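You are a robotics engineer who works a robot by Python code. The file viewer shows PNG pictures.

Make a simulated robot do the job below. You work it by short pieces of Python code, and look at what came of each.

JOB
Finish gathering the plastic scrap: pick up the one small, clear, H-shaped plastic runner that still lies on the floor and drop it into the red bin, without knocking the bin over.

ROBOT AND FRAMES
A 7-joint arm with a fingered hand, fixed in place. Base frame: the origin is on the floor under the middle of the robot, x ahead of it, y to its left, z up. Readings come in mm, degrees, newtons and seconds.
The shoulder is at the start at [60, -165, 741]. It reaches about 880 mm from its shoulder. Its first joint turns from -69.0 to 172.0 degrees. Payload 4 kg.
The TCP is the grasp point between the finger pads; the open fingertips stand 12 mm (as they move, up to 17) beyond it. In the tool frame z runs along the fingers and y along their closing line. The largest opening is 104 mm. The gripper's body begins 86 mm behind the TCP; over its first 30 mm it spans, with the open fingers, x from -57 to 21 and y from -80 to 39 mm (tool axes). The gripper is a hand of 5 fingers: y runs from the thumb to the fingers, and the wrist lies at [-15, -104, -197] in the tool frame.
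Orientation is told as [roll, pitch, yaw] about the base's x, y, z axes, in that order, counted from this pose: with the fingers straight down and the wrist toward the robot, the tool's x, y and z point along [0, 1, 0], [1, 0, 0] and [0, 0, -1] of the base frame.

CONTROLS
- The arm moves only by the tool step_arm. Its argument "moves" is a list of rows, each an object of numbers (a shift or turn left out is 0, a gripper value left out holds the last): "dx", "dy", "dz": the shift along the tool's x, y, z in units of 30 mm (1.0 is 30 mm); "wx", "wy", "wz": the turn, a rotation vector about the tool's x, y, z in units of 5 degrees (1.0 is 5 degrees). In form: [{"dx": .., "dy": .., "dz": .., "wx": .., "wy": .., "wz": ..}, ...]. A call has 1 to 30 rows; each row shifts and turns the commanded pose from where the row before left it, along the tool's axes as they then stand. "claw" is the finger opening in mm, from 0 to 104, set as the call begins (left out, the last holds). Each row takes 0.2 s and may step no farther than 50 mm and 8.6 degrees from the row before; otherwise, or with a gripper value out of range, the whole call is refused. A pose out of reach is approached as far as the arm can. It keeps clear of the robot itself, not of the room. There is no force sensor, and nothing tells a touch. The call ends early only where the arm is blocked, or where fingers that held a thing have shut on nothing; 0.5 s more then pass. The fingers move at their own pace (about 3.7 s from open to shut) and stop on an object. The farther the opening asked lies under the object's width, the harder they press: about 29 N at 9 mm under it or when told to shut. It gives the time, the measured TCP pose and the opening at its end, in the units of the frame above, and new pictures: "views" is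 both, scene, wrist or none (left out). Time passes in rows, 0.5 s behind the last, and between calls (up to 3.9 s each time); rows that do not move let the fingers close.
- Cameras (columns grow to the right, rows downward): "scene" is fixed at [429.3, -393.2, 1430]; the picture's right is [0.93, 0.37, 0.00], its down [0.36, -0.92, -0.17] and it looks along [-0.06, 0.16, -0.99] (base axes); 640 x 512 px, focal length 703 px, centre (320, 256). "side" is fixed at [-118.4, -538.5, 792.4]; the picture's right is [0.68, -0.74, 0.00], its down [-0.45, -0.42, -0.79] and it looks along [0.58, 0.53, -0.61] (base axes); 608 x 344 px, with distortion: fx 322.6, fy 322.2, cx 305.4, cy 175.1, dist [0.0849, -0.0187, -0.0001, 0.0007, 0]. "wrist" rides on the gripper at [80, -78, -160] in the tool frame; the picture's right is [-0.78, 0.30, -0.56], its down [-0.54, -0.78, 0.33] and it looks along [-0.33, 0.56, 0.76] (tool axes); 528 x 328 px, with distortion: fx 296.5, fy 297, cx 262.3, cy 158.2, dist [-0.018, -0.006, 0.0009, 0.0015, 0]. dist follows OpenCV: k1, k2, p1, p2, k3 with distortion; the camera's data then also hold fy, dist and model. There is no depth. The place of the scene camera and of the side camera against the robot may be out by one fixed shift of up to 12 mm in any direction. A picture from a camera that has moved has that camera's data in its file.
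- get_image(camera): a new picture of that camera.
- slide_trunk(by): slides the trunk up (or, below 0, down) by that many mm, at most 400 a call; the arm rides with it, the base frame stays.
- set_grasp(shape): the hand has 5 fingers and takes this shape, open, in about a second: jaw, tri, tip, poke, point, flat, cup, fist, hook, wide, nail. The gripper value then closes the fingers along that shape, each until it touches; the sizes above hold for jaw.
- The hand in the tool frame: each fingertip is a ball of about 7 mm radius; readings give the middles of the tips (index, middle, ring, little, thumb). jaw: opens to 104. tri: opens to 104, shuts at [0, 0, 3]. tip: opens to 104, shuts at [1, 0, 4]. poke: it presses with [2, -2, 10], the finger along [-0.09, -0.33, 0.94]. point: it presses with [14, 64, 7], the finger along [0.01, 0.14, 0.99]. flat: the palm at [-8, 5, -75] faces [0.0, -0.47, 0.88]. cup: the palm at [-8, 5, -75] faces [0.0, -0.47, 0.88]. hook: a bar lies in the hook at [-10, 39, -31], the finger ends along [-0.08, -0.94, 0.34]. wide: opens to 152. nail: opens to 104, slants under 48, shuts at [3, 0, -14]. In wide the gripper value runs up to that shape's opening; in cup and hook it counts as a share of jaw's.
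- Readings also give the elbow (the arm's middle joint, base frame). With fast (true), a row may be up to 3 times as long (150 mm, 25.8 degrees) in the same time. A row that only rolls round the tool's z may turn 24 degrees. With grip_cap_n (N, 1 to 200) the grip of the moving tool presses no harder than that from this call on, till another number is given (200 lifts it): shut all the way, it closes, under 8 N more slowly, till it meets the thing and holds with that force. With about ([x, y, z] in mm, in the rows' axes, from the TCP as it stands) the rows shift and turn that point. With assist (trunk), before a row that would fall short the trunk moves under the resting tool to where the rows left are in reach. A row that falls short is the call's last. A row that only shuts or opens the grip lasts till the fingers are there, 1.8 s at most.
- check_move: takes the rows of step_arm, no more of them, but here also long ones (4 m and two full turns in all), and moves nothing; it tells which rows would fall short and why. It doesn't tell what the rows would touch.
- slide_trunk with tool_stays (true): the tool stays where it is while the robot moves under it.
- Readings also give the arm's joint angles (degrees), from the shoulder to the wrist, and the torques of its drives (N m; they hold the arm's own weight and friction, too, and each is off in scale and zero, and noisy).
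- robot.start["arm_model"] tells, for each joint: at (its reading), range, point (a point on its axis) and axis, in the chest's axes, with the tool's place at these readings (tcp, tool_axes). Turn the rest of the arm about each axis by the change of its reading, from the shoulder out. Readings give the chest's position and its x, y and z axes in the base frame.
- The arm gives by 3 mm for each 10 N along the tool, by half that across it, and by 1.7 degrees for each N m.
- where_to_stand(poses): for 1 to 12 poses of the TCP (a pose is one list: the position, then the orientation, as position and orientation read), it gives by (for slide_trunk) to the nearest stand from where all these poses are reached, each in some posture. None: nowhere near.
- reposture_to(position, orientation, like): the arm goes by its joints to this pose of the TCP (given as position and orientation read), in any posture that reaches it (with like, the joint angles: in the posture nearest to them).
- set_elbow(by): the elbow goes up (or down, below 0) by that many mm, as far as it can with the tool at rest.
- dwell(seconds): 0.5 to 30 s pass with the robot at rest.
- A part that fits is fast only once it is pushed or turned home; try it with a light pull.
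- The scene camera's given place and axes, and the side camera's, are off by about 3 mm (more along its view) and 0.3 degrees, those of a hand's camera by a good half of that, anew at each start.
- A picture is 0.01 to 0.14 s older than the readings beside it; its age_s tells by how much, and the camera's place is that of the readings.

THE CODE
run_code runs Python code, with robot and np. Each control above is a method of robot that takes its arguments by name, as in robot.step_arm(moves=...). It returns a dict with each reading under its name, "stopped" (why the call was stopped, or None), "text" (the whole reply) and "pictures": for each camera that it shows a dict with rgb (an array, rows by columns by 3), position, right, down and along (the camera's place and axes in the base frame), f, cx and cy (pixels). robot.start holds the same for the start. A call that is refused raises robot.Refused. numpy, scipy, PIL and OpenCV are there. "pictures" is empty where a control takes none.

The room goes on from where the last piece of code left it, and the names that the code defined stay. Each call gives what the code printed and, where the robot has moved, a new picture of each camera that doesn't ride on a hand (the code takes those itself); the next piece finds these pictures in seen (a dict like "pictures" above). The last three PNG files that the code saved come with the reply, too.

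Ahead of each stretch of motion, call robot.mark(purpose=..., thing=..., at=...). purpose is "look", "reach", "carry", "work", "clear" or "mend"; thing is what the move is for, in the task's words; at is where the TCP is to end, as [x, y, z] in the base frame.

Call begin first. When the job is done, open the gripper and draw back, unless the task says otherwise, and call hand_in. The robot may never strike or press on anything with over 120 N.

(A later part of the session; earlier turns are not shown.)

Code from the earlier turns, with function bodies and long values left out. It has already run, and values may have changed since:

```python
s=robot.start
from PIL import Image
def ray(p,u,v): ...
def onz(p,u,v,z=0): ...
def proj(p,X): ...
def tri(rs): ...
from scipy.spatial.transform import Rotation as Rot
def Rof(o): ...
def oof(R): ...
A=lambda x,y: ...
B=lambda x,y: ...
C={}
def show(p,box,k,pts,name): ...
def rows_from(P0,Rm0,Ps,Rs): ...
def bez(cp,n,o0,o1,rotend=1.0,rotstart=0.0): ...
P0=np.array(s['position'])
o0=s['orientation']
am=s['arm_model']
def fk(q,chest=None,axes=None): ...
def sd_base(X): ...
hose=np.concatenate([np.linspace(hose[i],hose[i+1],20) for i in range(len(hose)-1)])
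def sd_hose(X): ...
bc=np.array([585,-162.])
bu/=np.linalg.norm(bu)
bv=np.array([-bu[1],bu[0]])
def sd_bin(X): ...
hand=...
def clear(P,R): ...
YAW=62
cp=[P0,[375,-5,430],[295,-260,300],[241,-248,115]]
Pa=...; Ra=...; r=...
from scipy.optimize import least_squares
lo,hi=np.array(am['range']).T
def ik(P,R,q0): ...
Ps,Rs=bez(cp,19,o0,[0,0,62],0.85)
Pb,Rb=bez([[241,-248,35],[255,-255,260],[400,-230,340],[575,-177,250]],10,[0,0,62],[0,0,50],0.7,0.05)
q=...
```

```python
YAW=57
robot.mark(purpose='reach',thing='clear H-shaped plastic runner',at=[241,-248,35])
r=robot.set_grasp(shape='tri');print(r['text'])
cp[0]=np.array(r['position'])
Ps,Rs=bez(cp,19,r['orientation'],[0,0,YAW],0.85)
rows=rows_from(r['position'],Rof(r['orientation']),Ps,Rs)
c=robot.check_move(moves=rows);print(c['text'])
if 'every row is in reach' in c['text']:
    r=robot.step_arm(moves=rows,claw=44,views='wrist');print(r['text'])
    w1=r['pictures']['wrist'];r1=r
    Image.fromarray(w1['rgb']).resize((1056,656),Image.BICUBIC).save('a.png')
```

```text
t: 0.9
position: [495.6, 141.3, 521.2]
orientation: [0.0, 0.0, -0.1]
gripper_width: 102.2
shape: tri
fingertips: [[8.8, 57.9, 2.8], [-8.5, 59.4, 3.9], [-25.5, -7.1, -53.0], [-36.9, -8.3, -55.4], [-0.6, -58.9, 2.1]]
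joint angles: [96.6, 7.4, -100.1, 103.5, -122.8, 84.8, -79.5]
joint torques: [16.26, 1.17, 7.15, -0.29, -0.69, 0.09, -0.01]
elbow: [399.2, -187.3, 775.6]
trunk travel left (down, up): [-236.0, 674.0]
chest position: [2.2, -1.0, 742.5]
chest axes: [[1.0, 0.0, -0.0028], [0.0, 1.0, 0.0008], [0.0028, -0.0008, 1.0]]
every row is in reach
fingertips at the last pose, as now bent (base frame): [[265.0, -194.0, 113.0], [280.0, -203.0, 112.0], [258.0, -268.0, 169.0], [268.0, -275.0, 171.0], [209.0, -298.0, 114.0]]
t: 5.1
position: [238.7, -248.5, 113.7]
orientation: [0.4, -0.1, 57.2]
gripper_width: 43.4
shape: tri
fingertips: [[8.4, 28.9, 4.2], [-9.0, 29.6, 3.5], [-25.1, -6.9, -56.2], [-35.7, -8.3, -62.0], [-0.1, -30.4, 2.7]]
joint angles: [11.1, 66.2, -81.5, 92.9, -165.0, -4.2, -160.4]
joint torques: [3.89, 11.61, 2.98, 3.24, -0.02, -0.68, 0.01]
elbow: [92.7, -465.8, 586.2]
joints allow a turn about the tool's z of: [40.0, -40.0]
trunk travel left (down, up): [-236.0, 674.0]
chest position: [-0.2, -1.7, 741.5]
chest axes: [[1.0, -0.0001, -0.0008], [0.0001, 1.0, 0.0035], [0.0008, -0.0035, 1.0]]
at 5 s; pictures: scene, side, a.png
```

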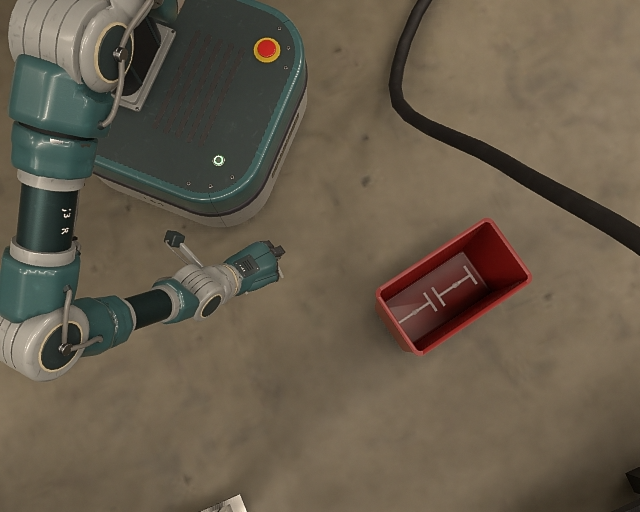

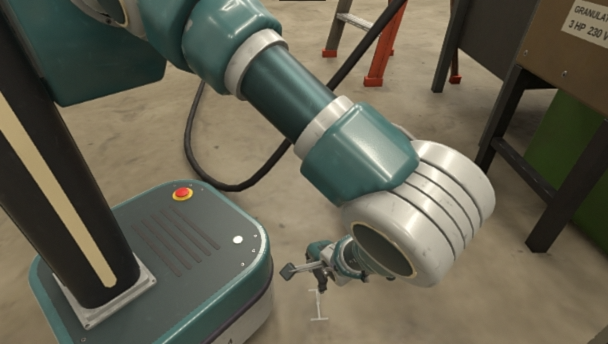

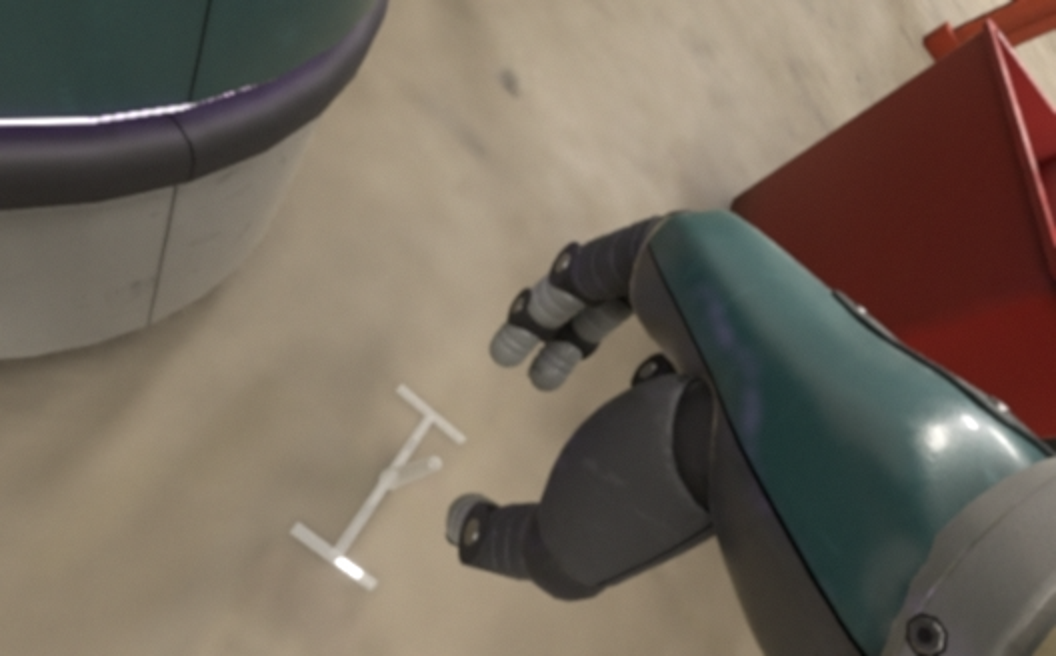

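```python
g=robot.get_image(camera='wrist');print(g['text']);w1=g['pictures']['wrist']
print({k:v for k,v in w1.items() if k!='rgb'})
tips=np.array(r['position'])+np.array(r['fingertips'])@Rof(r['orientation']).T
show(w1,(135,150,305,305),6,np.r_[tips[[0,1,4]],[[241,-248,3],[241,-248,53]]],'a.png')
show(w1,(180,215,230,255),20,[],'b.png')
```

```text
taken
{'position': array([ 130. , -270.2,  276.2]), 'right': array([ 0.8, -0.2,  0.6]), 'down': array([ 0. , -0.9, -0.3]), 'along': array([ 0.6,  0.3, -0.8]), 'f': 296.5, 'cx': 262.3, 'cy': 158.2, 'fy': 297.0, 'dist': array([-0., -0.,  0.,  0.,  0.]), 'model': 'radial', 'age_s': 0.043}
at 5 s; pictures: a.png, b.png
```

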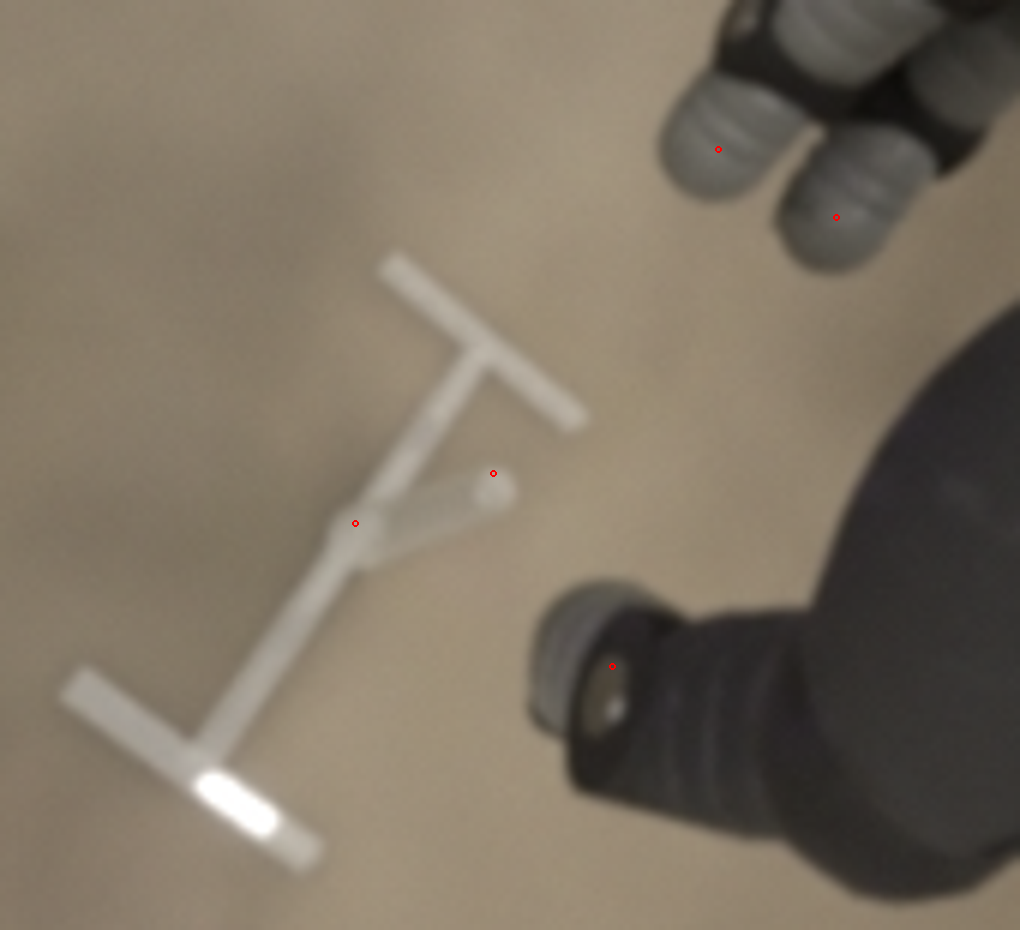

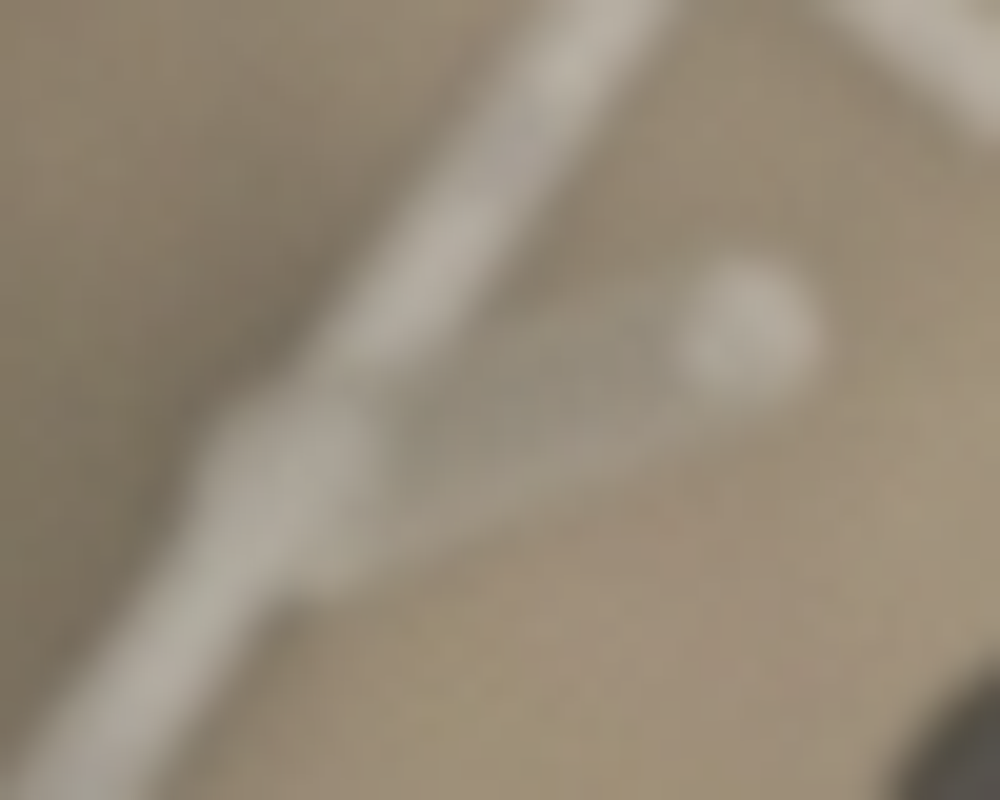

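```python
W=lambda x,y:(135+x/6-.5,150+y/6-.5)
for du,dv in[(0,0),(6,0)]:
    e=[onz(w1,*W(x+du,y+dv),2.5) for x,y in[(388,263),(583,423),(72,682),(315,861)]]
    m=np.mean(e,0);print(np.array(e),m,np.linalg.norm(e[0]-e[1]),np.linalg.norm((e[0]+e[1]-e[2]-e[3])/2))
    for z in(48,52,56): print(onz(w1,*W(496+du,490+dv),z))
pn=np.array(r['position']);print(pn, Ps[-1])
print(tips)
print([onz(w1,*W(*u),t[2]) for u,t in zip([(712,148),(831,219)],tips)])
```

```text
[[ 251.9 -206.5    2.5]
 [ 284.2 -236.3    2.5]
 [ 196.9 -264.5    2.5]
 [ 229.2 -295.1    2.5]] [ 240.6 -250.6    2.5] 44.00536141872278 80.18897084255045
[ 243.5 -249.7   48. ]
[ 241.5 -250.1   52. ]
[ 239.5 -250.5   56. ]
[[ 252.9 -206.5    2.5]
 [ 285.4 -236.4    2.5]
 [ 197.7 -264.6    2.5]
 [ 230.1 -295.3    2.5]] [ 241.5 -250.7    2.5] 44.12392980266628 80.43588043164661
[ 244.4 -249.8   48. ]
[ 242.4 -250.2   52. ]
[ 240.4 -250.6   56. ]
[ 238.7 -248.5  113.7] [ 241. -248.  115.]
[[ 247.3 -219.6  109.6]
 [ 262.3 -228.5  110.2]
 [ 256.3 -268.2  169.7]
 [ 264.5 -275.1  175.4]
 [ 222.3 -274.1  110.9]]
[array([ 246.3, -219.5,  109.6]), array([ 261.3, -228.7,  110.2])]
at 5 s; pictures: none, as the robot has not moved
```

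```python
G=np.array([241.5,-250.5,33.])
robot.mark(purpose='reach',thing='clear H-shaped plastic runner',at=G.tolist())
p=np.array(r['position']);R=Rof(r['orientation']);Rg=Rof([0,0,YAW])
us=[.2,.5,.75,.92,1];Ps=[np.r_[p[:2]+(G-p)[:2]*min(1,u*2),p[2]+(G-p)[2]*u] for u in us]
rows=rows_from(p,R,Ps,[Rg]*5)
c=robot.check_move(moves=rows);print(c['text'])
if 'every row is in reach' in c['text']:
    r=robot.step_arm(moves=rows,claw=30,views='wrist');print(r['text'])
    w2=r['pictures']['wrist']
    tips=np.array(r['position'])+np.array(r['fingertips'])@Rof(r['orientation']).T
    show(w2,(170,130,370,328),5,np.r_[tips[[0,1,4]],[[241.5,-250.5,3],[241.5,-250.5,53]]],'a.png')
```

```text
every row is in reach
fingertips at the last pose, as now bent (base frame): [[253.0, -222.0, 31.0], [267.0, -231.0, 32.0], [261.0, -270.0, 91.0], [270.0, -277.0, 98.0], [228.0, -276.0, 32.0]]
t: 6.8
position: [242.3, -249.8, 33.7]
orientation: [-0.2, 0.1, 57.0]
gripper_width: 30.1
shape: tri
fingertips: [[9.2, 22.3, 3.7], [-9.0, 21.7, 3.7], [-24.6, -7.0, -55.2], [-36.6, -7.1, -62.1], [0.7, -22.9, 2.7]]
joint angles: [11.2, 53.7, -83.4, 72.3, -165.0, -12.3, -162.1]
joint torques: [5.19, 11.13, 1.83, 2.69, 0.06, -0.66, 0.1]
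elbow: [103.0, -426.9, 529.4]
joints allow a turn about the tool's z of: [40.0, -50.0]
trunk travel left (down, up): [-236.0, 674.0]
chest position: [-0.2, -1.5, 741.4]
chest axes: [[1.0, 0.0001, -0.0008], [-0.0001, 1.0, 0.0033], [0.0008, -0.0033, 1.0]]
at 7 s; pictures: scene, side, a.png
```

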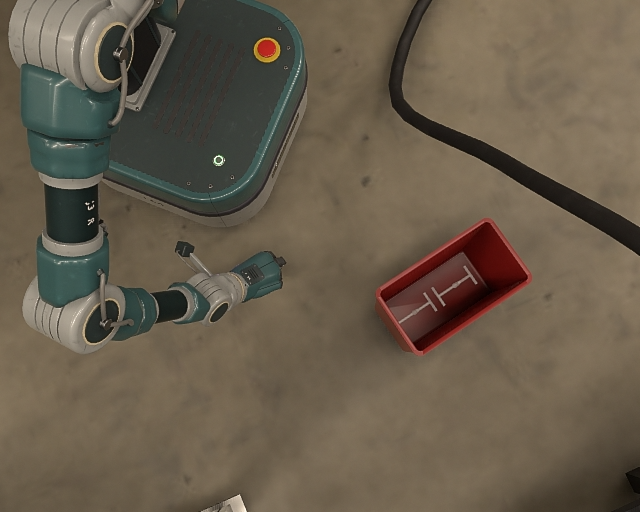

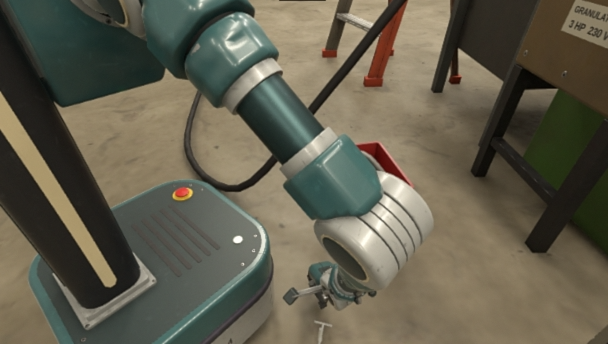

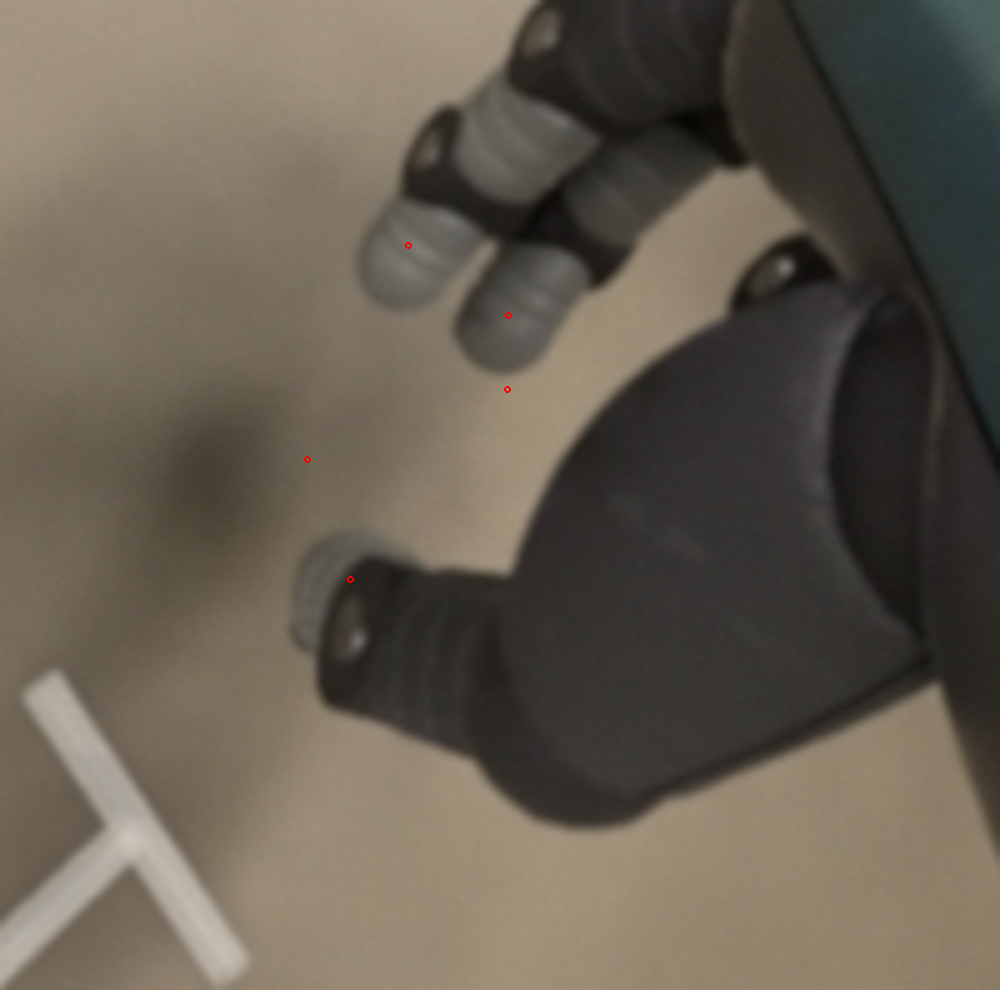

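```python
w2=robot.get_image(camera='wrist')['pictures']['wrist']
sd2=robot.get_image(camera='side')['pictures']['side']
sc2=robot.get_image(camera='scene')['pictures']['scene']
show(w2,(0,0,528,328),2,[],'a.png');show(sd2,(270,250,380,344),10,tips[[0,1,4]]+[0,0,11],'b.png');show(sc2,(160,230,300,350),8,[],'c.png')
```

```text
at 7 s; pictures: a.png, b.png, c.png
```

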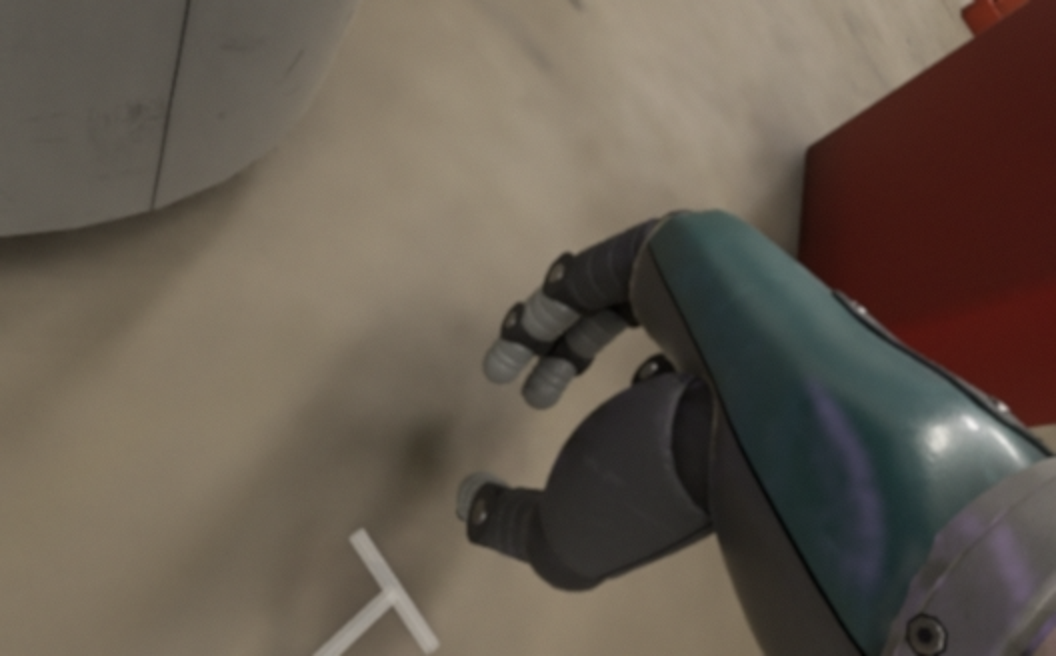

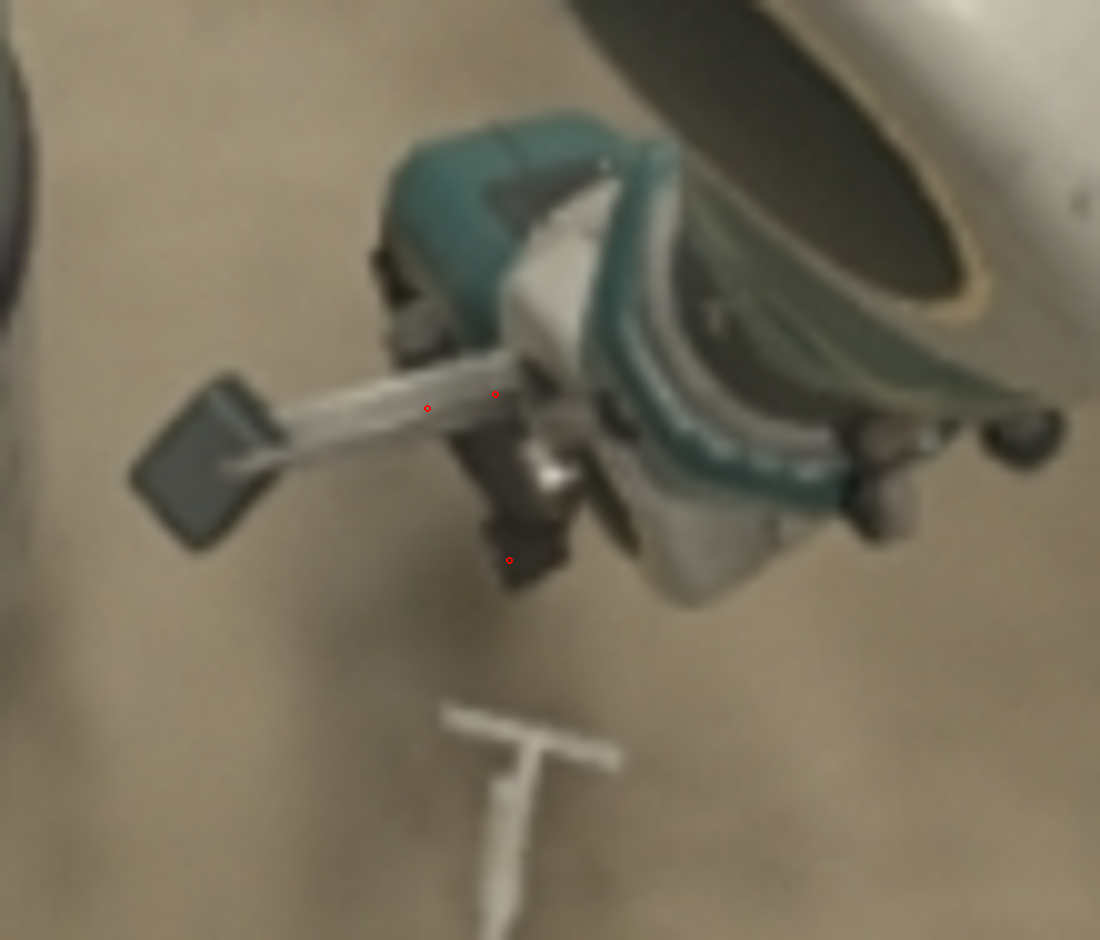

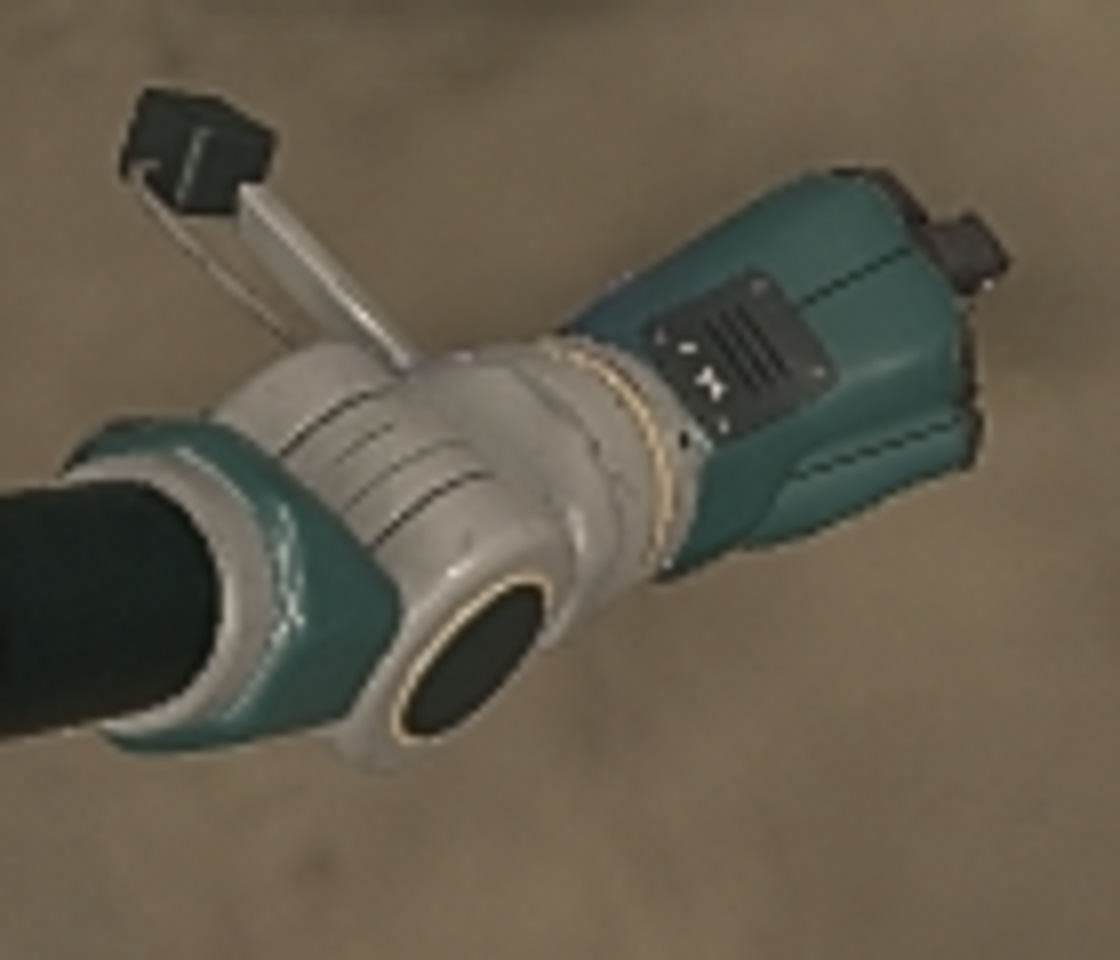

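```python
W=lambda x,y:(x/2-.5,y/2-.5)
a,b,j,k=[onz(w2,*W(*u),2.5) for u in[(356,533),(433,649),(392,594),(318,655)]]
d=(k-j)/np.linalg.norm(k-j);cen=(a+b)/2+40*d
print(a,b,j,k,np.linalg.norm(a-b),cen,np.degrees(np.arctan2(-d[1],-d[0])))
S=lambda x,y:(270+x/10-.5,250+y/10-.5)
print([onz(sd2,*S(*u),15) for u in[(443,712),(622,760),(533,738)]],onz(sd2,*S(505,785),65))
G=np.r_[cen[:2],33];YAW2=25
p=np.array(r['position']);H=np.r_[cen[:2],88]
Ps,Rs=bez([p,p+[0,0,60],[p[0]-15,p[1]-15,100],H],10,r['orientation'],[0,0,YAW2],1,0.1)
Pb,Rb=bez([G,G+[30,0,220],[400,-260,340],[575,-177,245]],12,[0,0,YAW2],[0,0,42],0.9,0.05)
Pa=list(Ps)+[G]+list(Pb);Ra=Rs+[Rs[-1]]+Rb
print(robot.check_move(moves=rows_from(p,Rof(r['orientation']),Pa,Ra))['text'])
for q,R in zip(Pa,Ra): print(q,clear(q,R),'thumb',q+R@[0,-35,3])
```

```text
[ 199.5 -274.2    2.5] [ 220.6 -313.     2.5] [ 209.1 -294.2    2.5] [ 185.3 -305.2    2.5] 44.130707303588544 [ 173.7 -310.4    2.5] 24.76294505193619
[array([ 200.8, -272.4,   15. ]), array([ 221.6, -311.9,   15. ]), array([ 211. , -292.7,   15. ])] [ 177.4 -310.7   65. ]
every row is in reach
fingertips at the last pose, as now bent (base frame): [[587.0, -157.0, 243.0], [598.0, -171.0, 243.0], [588.0, -201.0, 302.0], [595.0, -211.0, 309.0], [559.0, -194.0, 244.0]]
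[ 242.3 -249.8   38.5] [41, 310, 130] thumb [ 223.2 -279.2   35.5]
[ 242.  -250.1   48. ] [41, 310, 130] thumb [ 222.8 -279.4   45.1]
[ 240.5 -251.5   62.2] [35, 309, 130] thumb [ 219.4 -279.4   59.2]
[ 235.2 -256.5   79.6] [30, 313, 135] thumb [ 211.7 -282.5   76.7]
[ 223.7 -266.9   90.3] [31, 327, 149] thumb [ 198.1 -290.7   87.4]
[ 209.6 -279.4   93. ] [34, 345, 168] thumb [ 181.9 -300.8   90. ]
[ 195.3 -291.9   92. ] [37, 363, 190] thumb [ 165.8 -310.8   89. ]
[ 184.5 -301.2   90.3] [39, 378, 207] thumb [ 153.8 -318.    87.3]
[ 177.3 -307.3   88.8] [40, 388, 219] thumb [ 145.9 -322.8   85.8]
[ 173.7 -310.4   88. ] [41, 393, 225] thumb [ 142.  -325.2   85. ]
[ 173.7 -310.4   33. ] [41, 398, 225] thumb [ 142.  -325.2   30. ]
[ 176.2 -310.3   48.5] [41, 395, 222] thumb [ 144.4 -325.1   45.5]
[ 182.9 -309.6   79.1] [41, 388, 215] thumb [ 151.4 -324.7   76.1]
[ 198.1 -307.   123.6] [51, 374, 199] thumb [ 167.  -323.   120.6]
[ 228.4 -300.2  178. ] [84, 350, 168] thumb [ 198.  -317.5  175. ]
[ 269.9 -289.5  223.7] [121, 318, 125] thumb [ 240.1 -307.9  220.7]
[ 320.6 -274.6  257.4] [136, 274, 80] thumb [ 291.5 -294.2  254.4]
[ 377.1 -256.3  277.3] [163, 225, 53] thumb [ 348.8 -277.   274.3]
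[ 435.8 -235.4  283.1] [199, 174, 52] thumb [ 408.4 -257.2  280.1]
[ 493.9 -212.7  276. ] [231, 130, 45] thumb [ 467.3 -235.5  273. ]
[ 535.5 -195.   263.2] [248, 108, 32] thumb [ 509.5 -218.4  260.2]
[ 562.1 -183.   251.6] [260, 104, 21] thumb [ 536.1 -206.5  248.6]
[ 575. -177.  245.] [266, 105, 14] thumb [ 549.  -200.4  242. ]
at 7 s; pictures: scene, side
```

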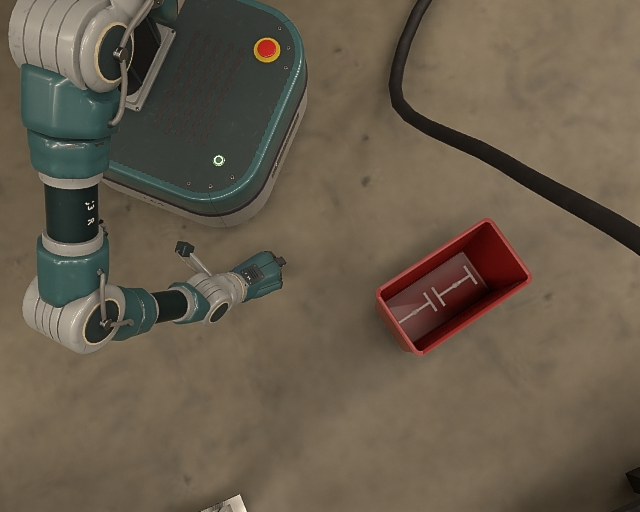

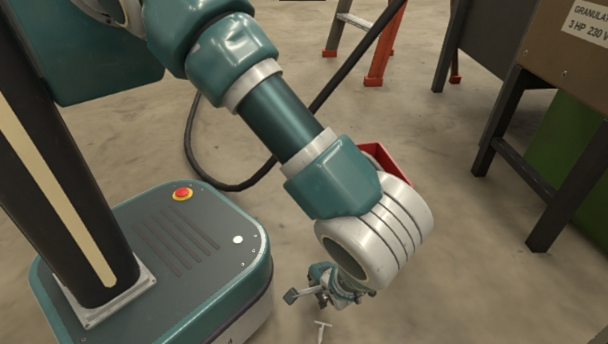

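```python
G=np.array([174.5,-310.5,33]);H=G+[0,0,52]
Ps,Rs=bez([p,p+[0,0,60],[p[0]-15,p[1]-15,102],H],11,r['orientation'],[0,0,YAW2],1,0.25)
rows=rows_from(p,Rof(r['orientation']),Ps,Rs)
c=robot.check_move(moves=rows);print(c['text'])
if 'every row is in reach' in c['text']:
    robot.mark(purpose='mend',thing='clear H-shaped plastic runner',at=G.tolist())
    r=robot.step_arm(moves=rows,claw=56,views='wrist');print(r['text'])
    w3=robot.get_image(camera='wrist')['pictures']['wrist']
    tips=np.array(r['position'])+np.array(r['fingertips'])@Rof(r['orientation']).T
    show(w3,(135,140,315,310),6,np.r_[tips[[0,1,4]],[[G[0],G[1],3],[G[0],G[1],53]]],'a.png')
```

```text
every row is in reach
fingertips at the last pose, as now bent (base frame): [[192.0, -293.0, 83.0], [199.0, -310.0, 83.0], [180.0, -336.0, 142.0], [184.0, -348.0, 149.0], [155.0, -321.0, 84.0]]
t: 9.9
position: [175.6, -310.9, 87.7]
orientation: [-0.3, -0.2, 25.0]
gripper_width: 54.8
shape: tri
fingertips: [[8.0, 35.0, 3.5], [-9.1, 34.8, 4.3], [-24.6, -7.0, -55.2], [-36.6, -7.1, -62.1], [-0.5, -35.4, 3.1]]
joint angles: [-40.3, 50.7, -22.0, 89.0, -155.2, -3.1, -173.1]
joint torques: [-2.45, 8.43, 2.8, 3.87, -0.04, -0.68, 0.01]
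elbow: [-69.7, -420.8, 562.8]
joints allow a turn about the tool's z of: [40.0, -50.0]
trunk travel left (down, up): [-236.0, 674.0]
chest position: [-0.5, -2.2, 741.7]
chest axes: [[1.0, 0.0, 0.0003], [0.0, 1.0, 0.0034], [-0.0003, -0.0034, 1.0]]
at 10 s; pictures: scene, side, a.png
```

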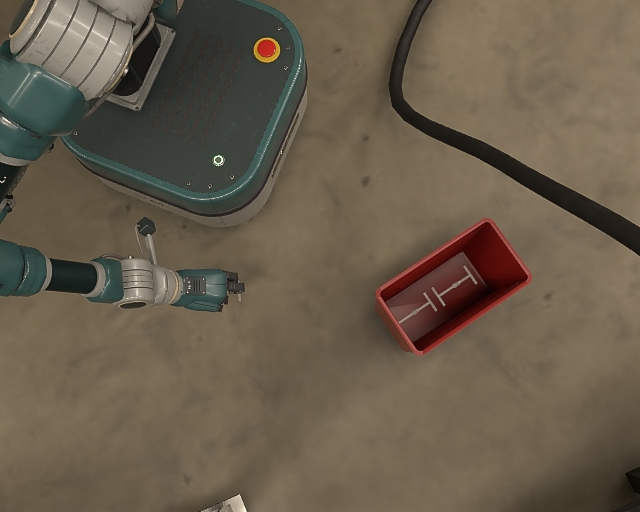

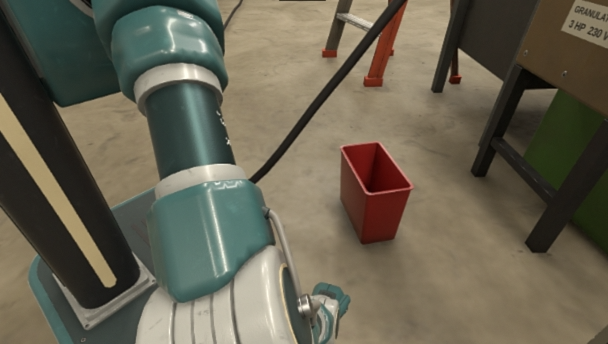

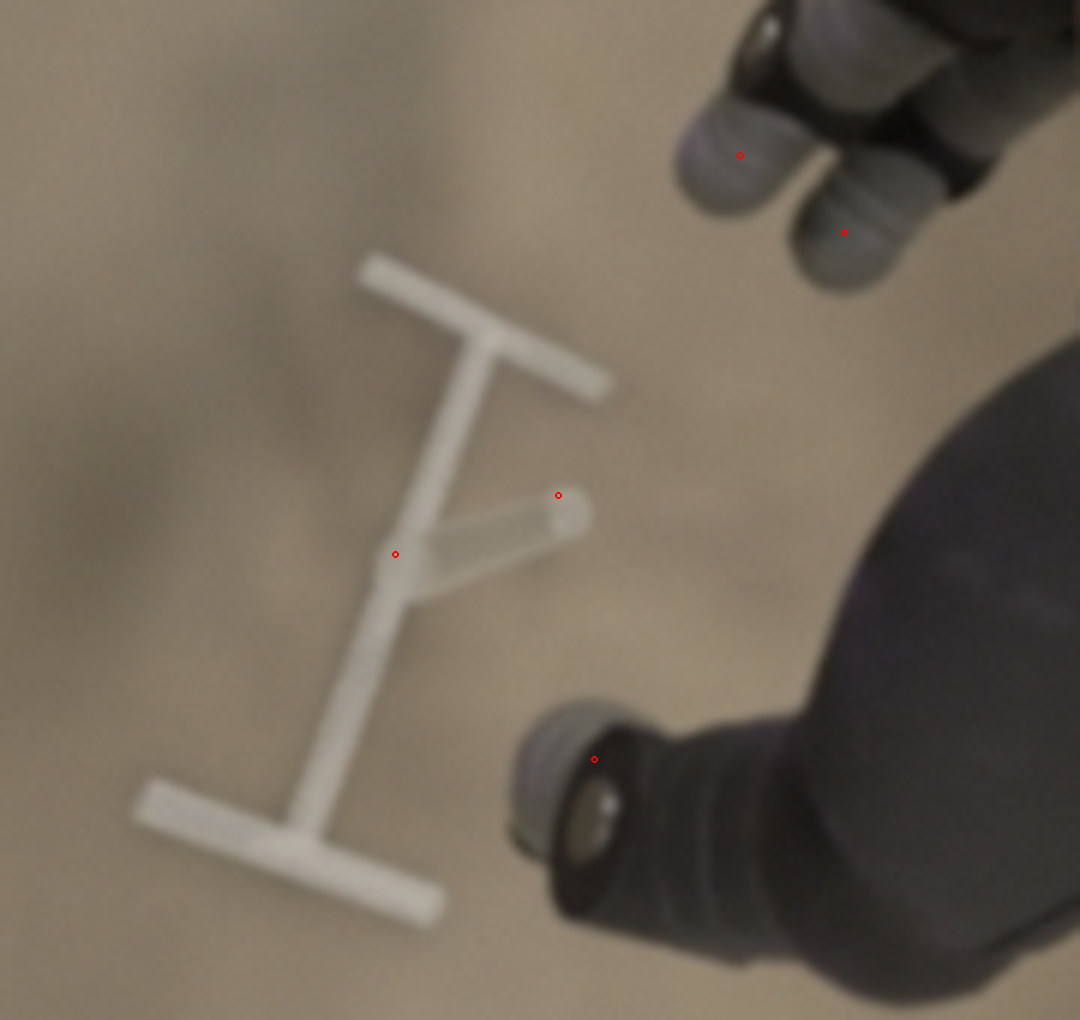

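```python
W=lambda x,y:(135+(x+6)/6-.5,140+(y-5)/6-.5)
e=[onz(w3,*W(x,y),2.5) for x,y in[(365,267),(610,390),(142,798),(441,909)]]
m=np.mean(e,0);t=onz(w3,*W(567,513),53);print(m,t)
G=np.r_[(m[:2]+t[:2])/2,33.];print(G)
p=np.array(r['position']);R=Rof(r['orientation']);Rg=Rof([0,0,YAW2])
us=[.1,.25,.4,.55,.7,.83,.94,1];Ps=[np.r_[p[:2]+(G-p)[:2]*min(1,u*2.5),p[2]+(G-p)[2]*u] for u in us]
rows=rows_from(p,R,Ps,[Rg]*len(us))
Pb,Rb=bez([G,G+[30,0,220],[400,-260,340],[575,-177,245]],16,[0,0,YAW2],[0,0,42],0.9,0.05)
print(robot.check_move(moves=rows_from(p,R,Ps+list(Pb),[Rg]*len(us)+Rb))['text'])
c=robot.check_move(moves=rows);print(c['text'])
if 'every row is in reach' in c['text']:
    robot.mark(purpose='reach',thing='clear H-shaped plastic runner',at=G.tolist())
    r=robot.step_arm(moves=rows,claw=48,views='wrist');print(r['text'])
    w4=robot.get_image(camera='wrist')['pictures']['wrist']
    tips=np.array(r['position'])+np.array(r['fingertips'])@Rof(r['orientation']).T
    show(w4,(155,130,335,300),6,np.r_[tips[[0,1,4]],[[G[0],G[1],3],[G[0],G[1],53]]],'a.png')
```

```text
[ 175.1 -313.1    2.5] [ 175.2 -312.9   53. ]
[ 175.1 -313.    33. ]
every row is in reach
fingertips at the last pose, as now bent (base frame): [[596.0, -148.0, 239.0], [608.0, -161.0, 239.0], [588.0, -201.0, 298.0], [595.0, -211.0, 305.0], [549.0, -202.0, 240.0]]
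every row is in reach
fingertips at the last pose, as now bent (base frame): [[203.0, -290.0, 28.0], [211.0, -306.0, 28.0], [179.0, -339.0, 87.0], [184.0, -350.0, 94.0], [142.0, -328.0, 29.0]]
t: 12.4
position: [174.6, -313.0, 32.2]
orientation: [0.4, 0.2, 24.9]
gripper_width: 48.3
shape: tri
fingertips: [[9.5, 31.2, 3.7], [-9.1, 30.6, 4.1], [-24.6, -7.0, -55.2], [-35.5, -7.6, -61.7], [-0.1, -32.0, 2.9]]
joint angles: [-28.4, 47.4, -34.4, 74.2, -156.0, -9.9, -170.7]
joint torques: [-1.3, 10.07, 1.94, 2.73, 0.02, -0.85, 0.1]
elbow: [-37.5, -408.1, 520.8]
joints allow a turn about the tool's z of: [40.0, -50.0]
trunk travel left (down, up): [-236.0, 674.0]
chest position: [-0.4, -2.2, 741.7]
chest axes: [[1.0, 0.0, 0.0002], [0.0, 1.0, 0.0033], [-0.0002, -0.0033, 1.0]]
at 12 s; pictures: scene, side, a.png
```

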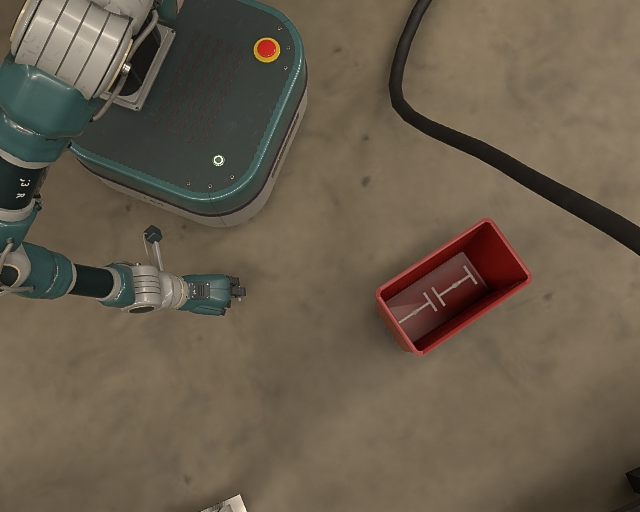

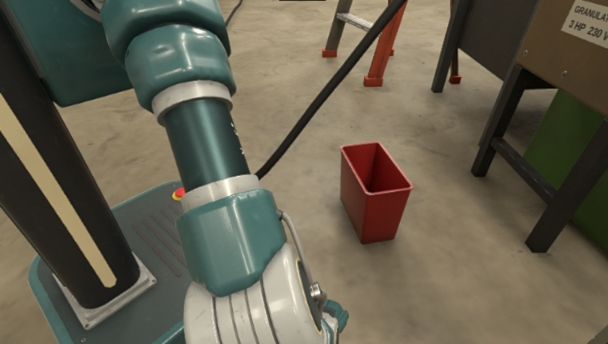

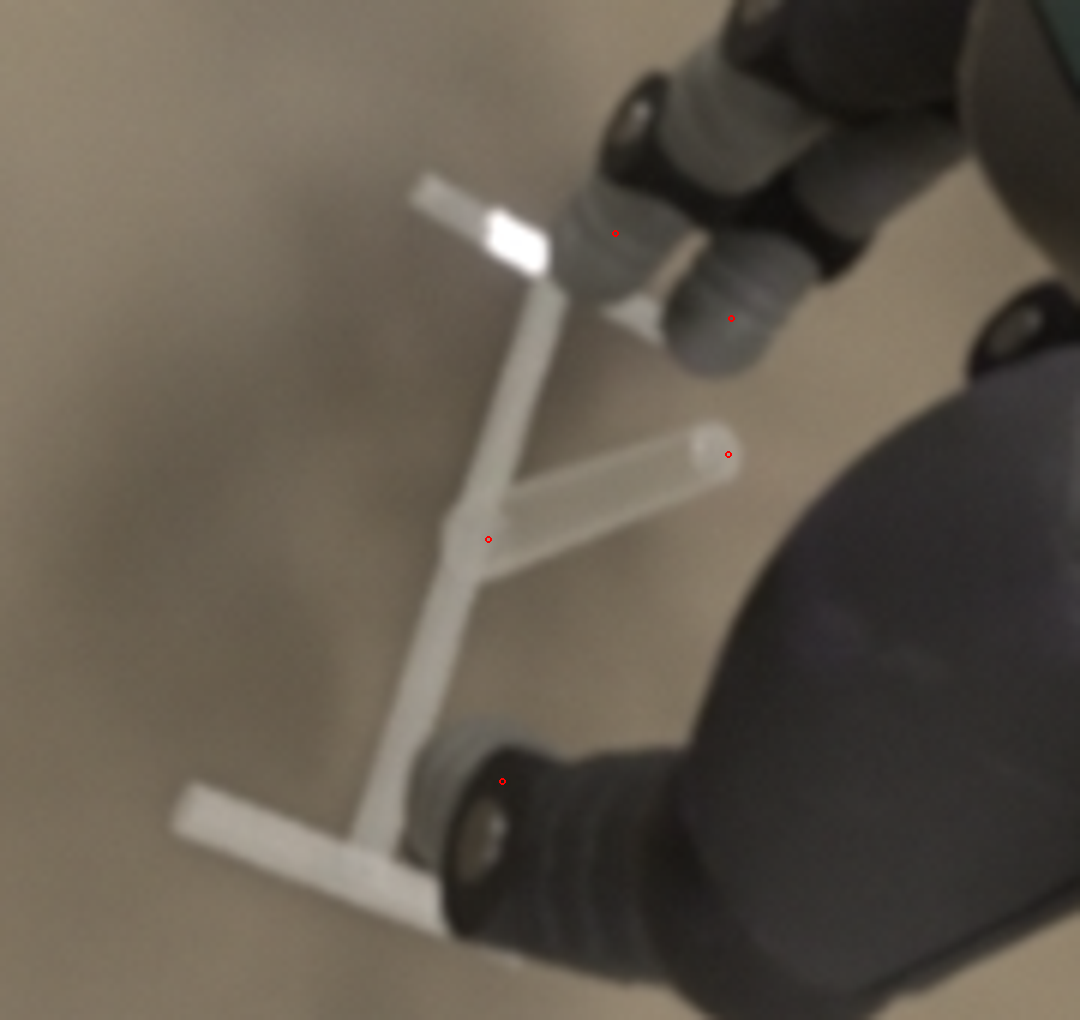

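```python
r=robot.step_arm(moves=[{'dx':0}],claw=0,grip_cap_n=8,views='wrist');print(r['text'])
w5=robot.get_image(camera='wrist')['pictures']['wrist']
tips=np.array(r['position'])+np.array(r['fingertips'])@Rof(r['orientation']).T
show(w5,(155,130,335,300),6,np.r_[tips[[0,1,4]],[[G[0],G[1],3],[G[0],G[1],53]]],'a.png')
```

```text
t: 15.4
position: [174.3, -312.5, 32.8]
orientation: [0.4, 0.2, 24.9]
gripper_width: 0.0
shape: tri
fingertips: [[8.7, 2.4, 3.8], [-8.8, 7.9, 3.9], [-25.0, -6.4, -59.7], [-36.4, -7.3, -65.6], [0.8, -7.1, 2.1]]
joint angles: [-28.5, 47.5, -34.2, 74.4, -156.0, -9.9, -170.7]
joint torques: [-1.54, 9.23, 1.81, 2.88, 0.04, -0.76, 0.04]
elbow: [-37.5, -408.1, 520.8]
joints allow a turn about the tool's z of: [40.0, -50.0]
trunk travel left (down, up): [-236.0, 674.0]
chest position: [-0.4, -2.2, 741.7]
chest axes: [[1.0, 0.0, 0.0002], [0.0, 1.0, 0.0033], [-0.0002, -0.0033, 1.0]]
at 15 s; pictures: scene, side, a.png
```

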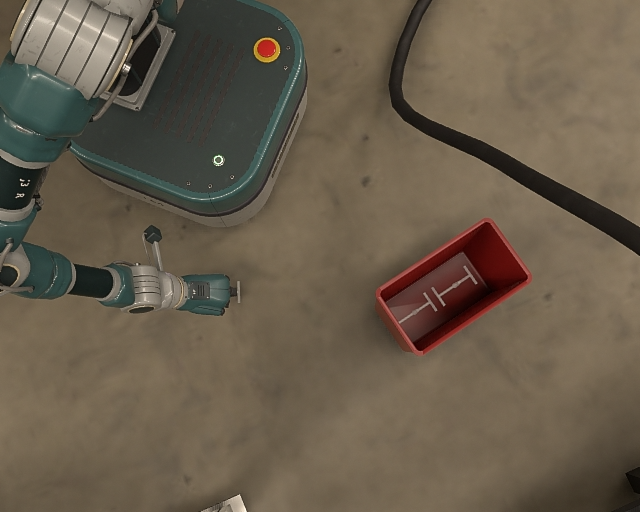

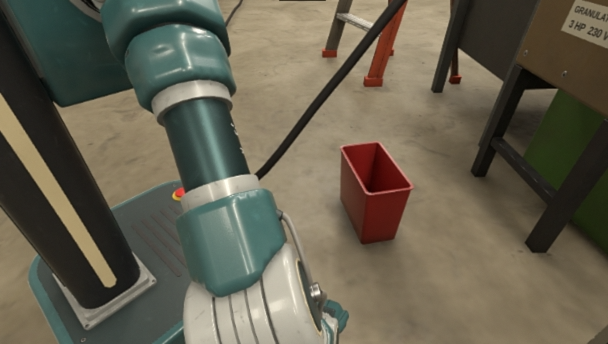

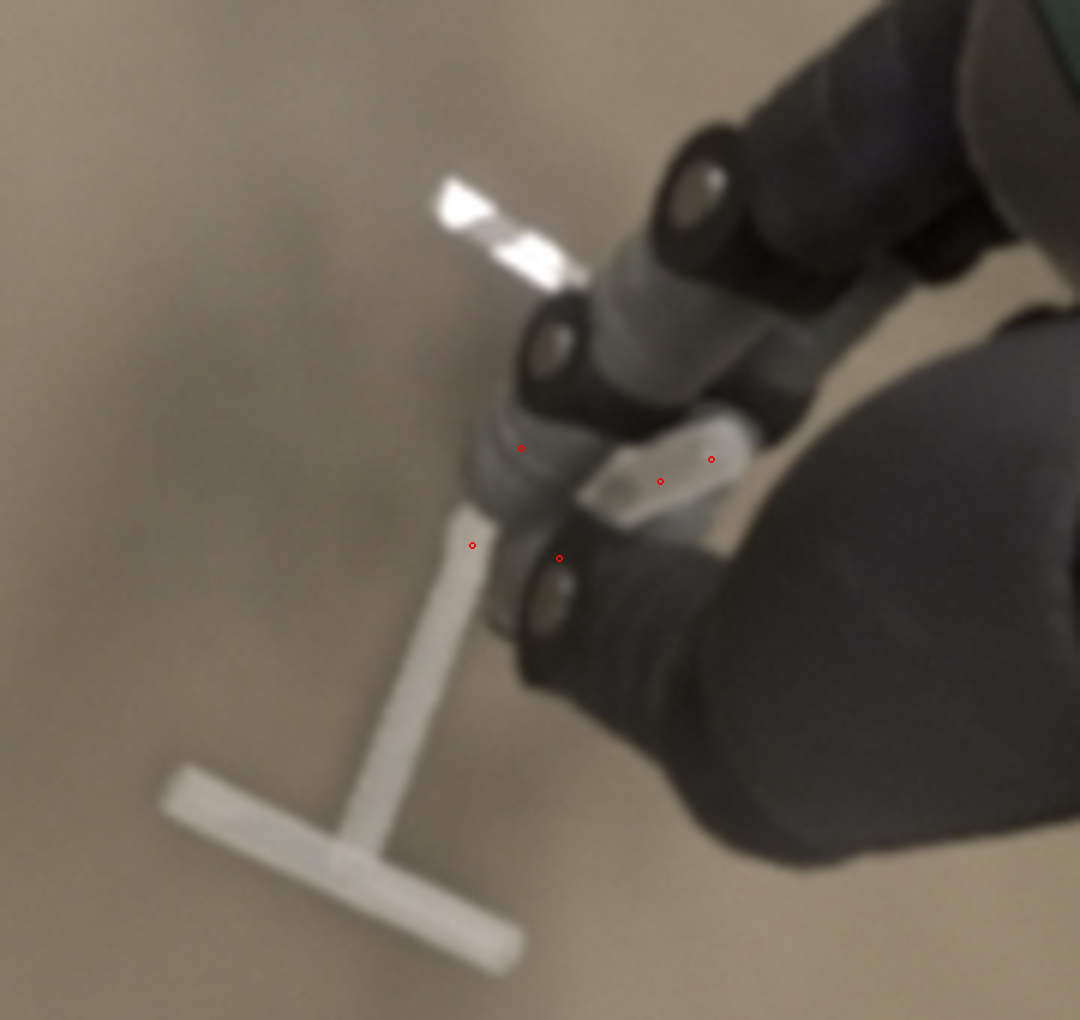

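```python
p=np.array(r['position']);R=Rof(r['orientation'])
Ps=[p+d for d in np.array([[0,0,6],[0,0,14],[1,0,22],[3,0,32],[6,0,42.]])]
robot.mark(purpose='carry',thing='clear H-shaped plastic runner',at=[580,-170,240])
r=robot.step_arm(moves=rows_from(p,R,Ps,[R]*5),views='wrist');print(r['text'])
w6=robot.get_image(camera='wrist')['pictures']['wrist']
show(w6,(155,130,335,300),6,[[G[0],G[1],3]],'a.png')
```

```text
t: 16.9
position: [180.9, -311.4, 75.4]
orientation: [0.4, 0.2, 24.9]
gripper_width: 0.0
shape: tri
fingertips: [[8.3, 1.9, 2.9], [-8.6, 4.5, 2.9], [-25.0, -4.5, -65.3], [-36.4, -6.4, -70.0], [0.1, -3.9, 0.5]]
joint angles: [-36.2, 51.1, -26.3, 85.7, -154.7, -4.2, -171.9]
joint torques: [-1.81, 9.4, 2.31, 3.28, 0.01, -0.69, 0.01]
elbow: [-57.9, -424.1, 554.7]
joints allow a turn about the tool's z of: [40.0, -50.0]
trunk travel left (down, up): [-236.0, 674.0]
chest position: [-0.5, -2.2, 741.7]
chest axes: [[1.0, 0.0, 0.0002], [0.0, 1.0, 0.0034], [-0.0002, -0.0034, 1.0]]
at 17 s; pictures: scene, side, a.png
```

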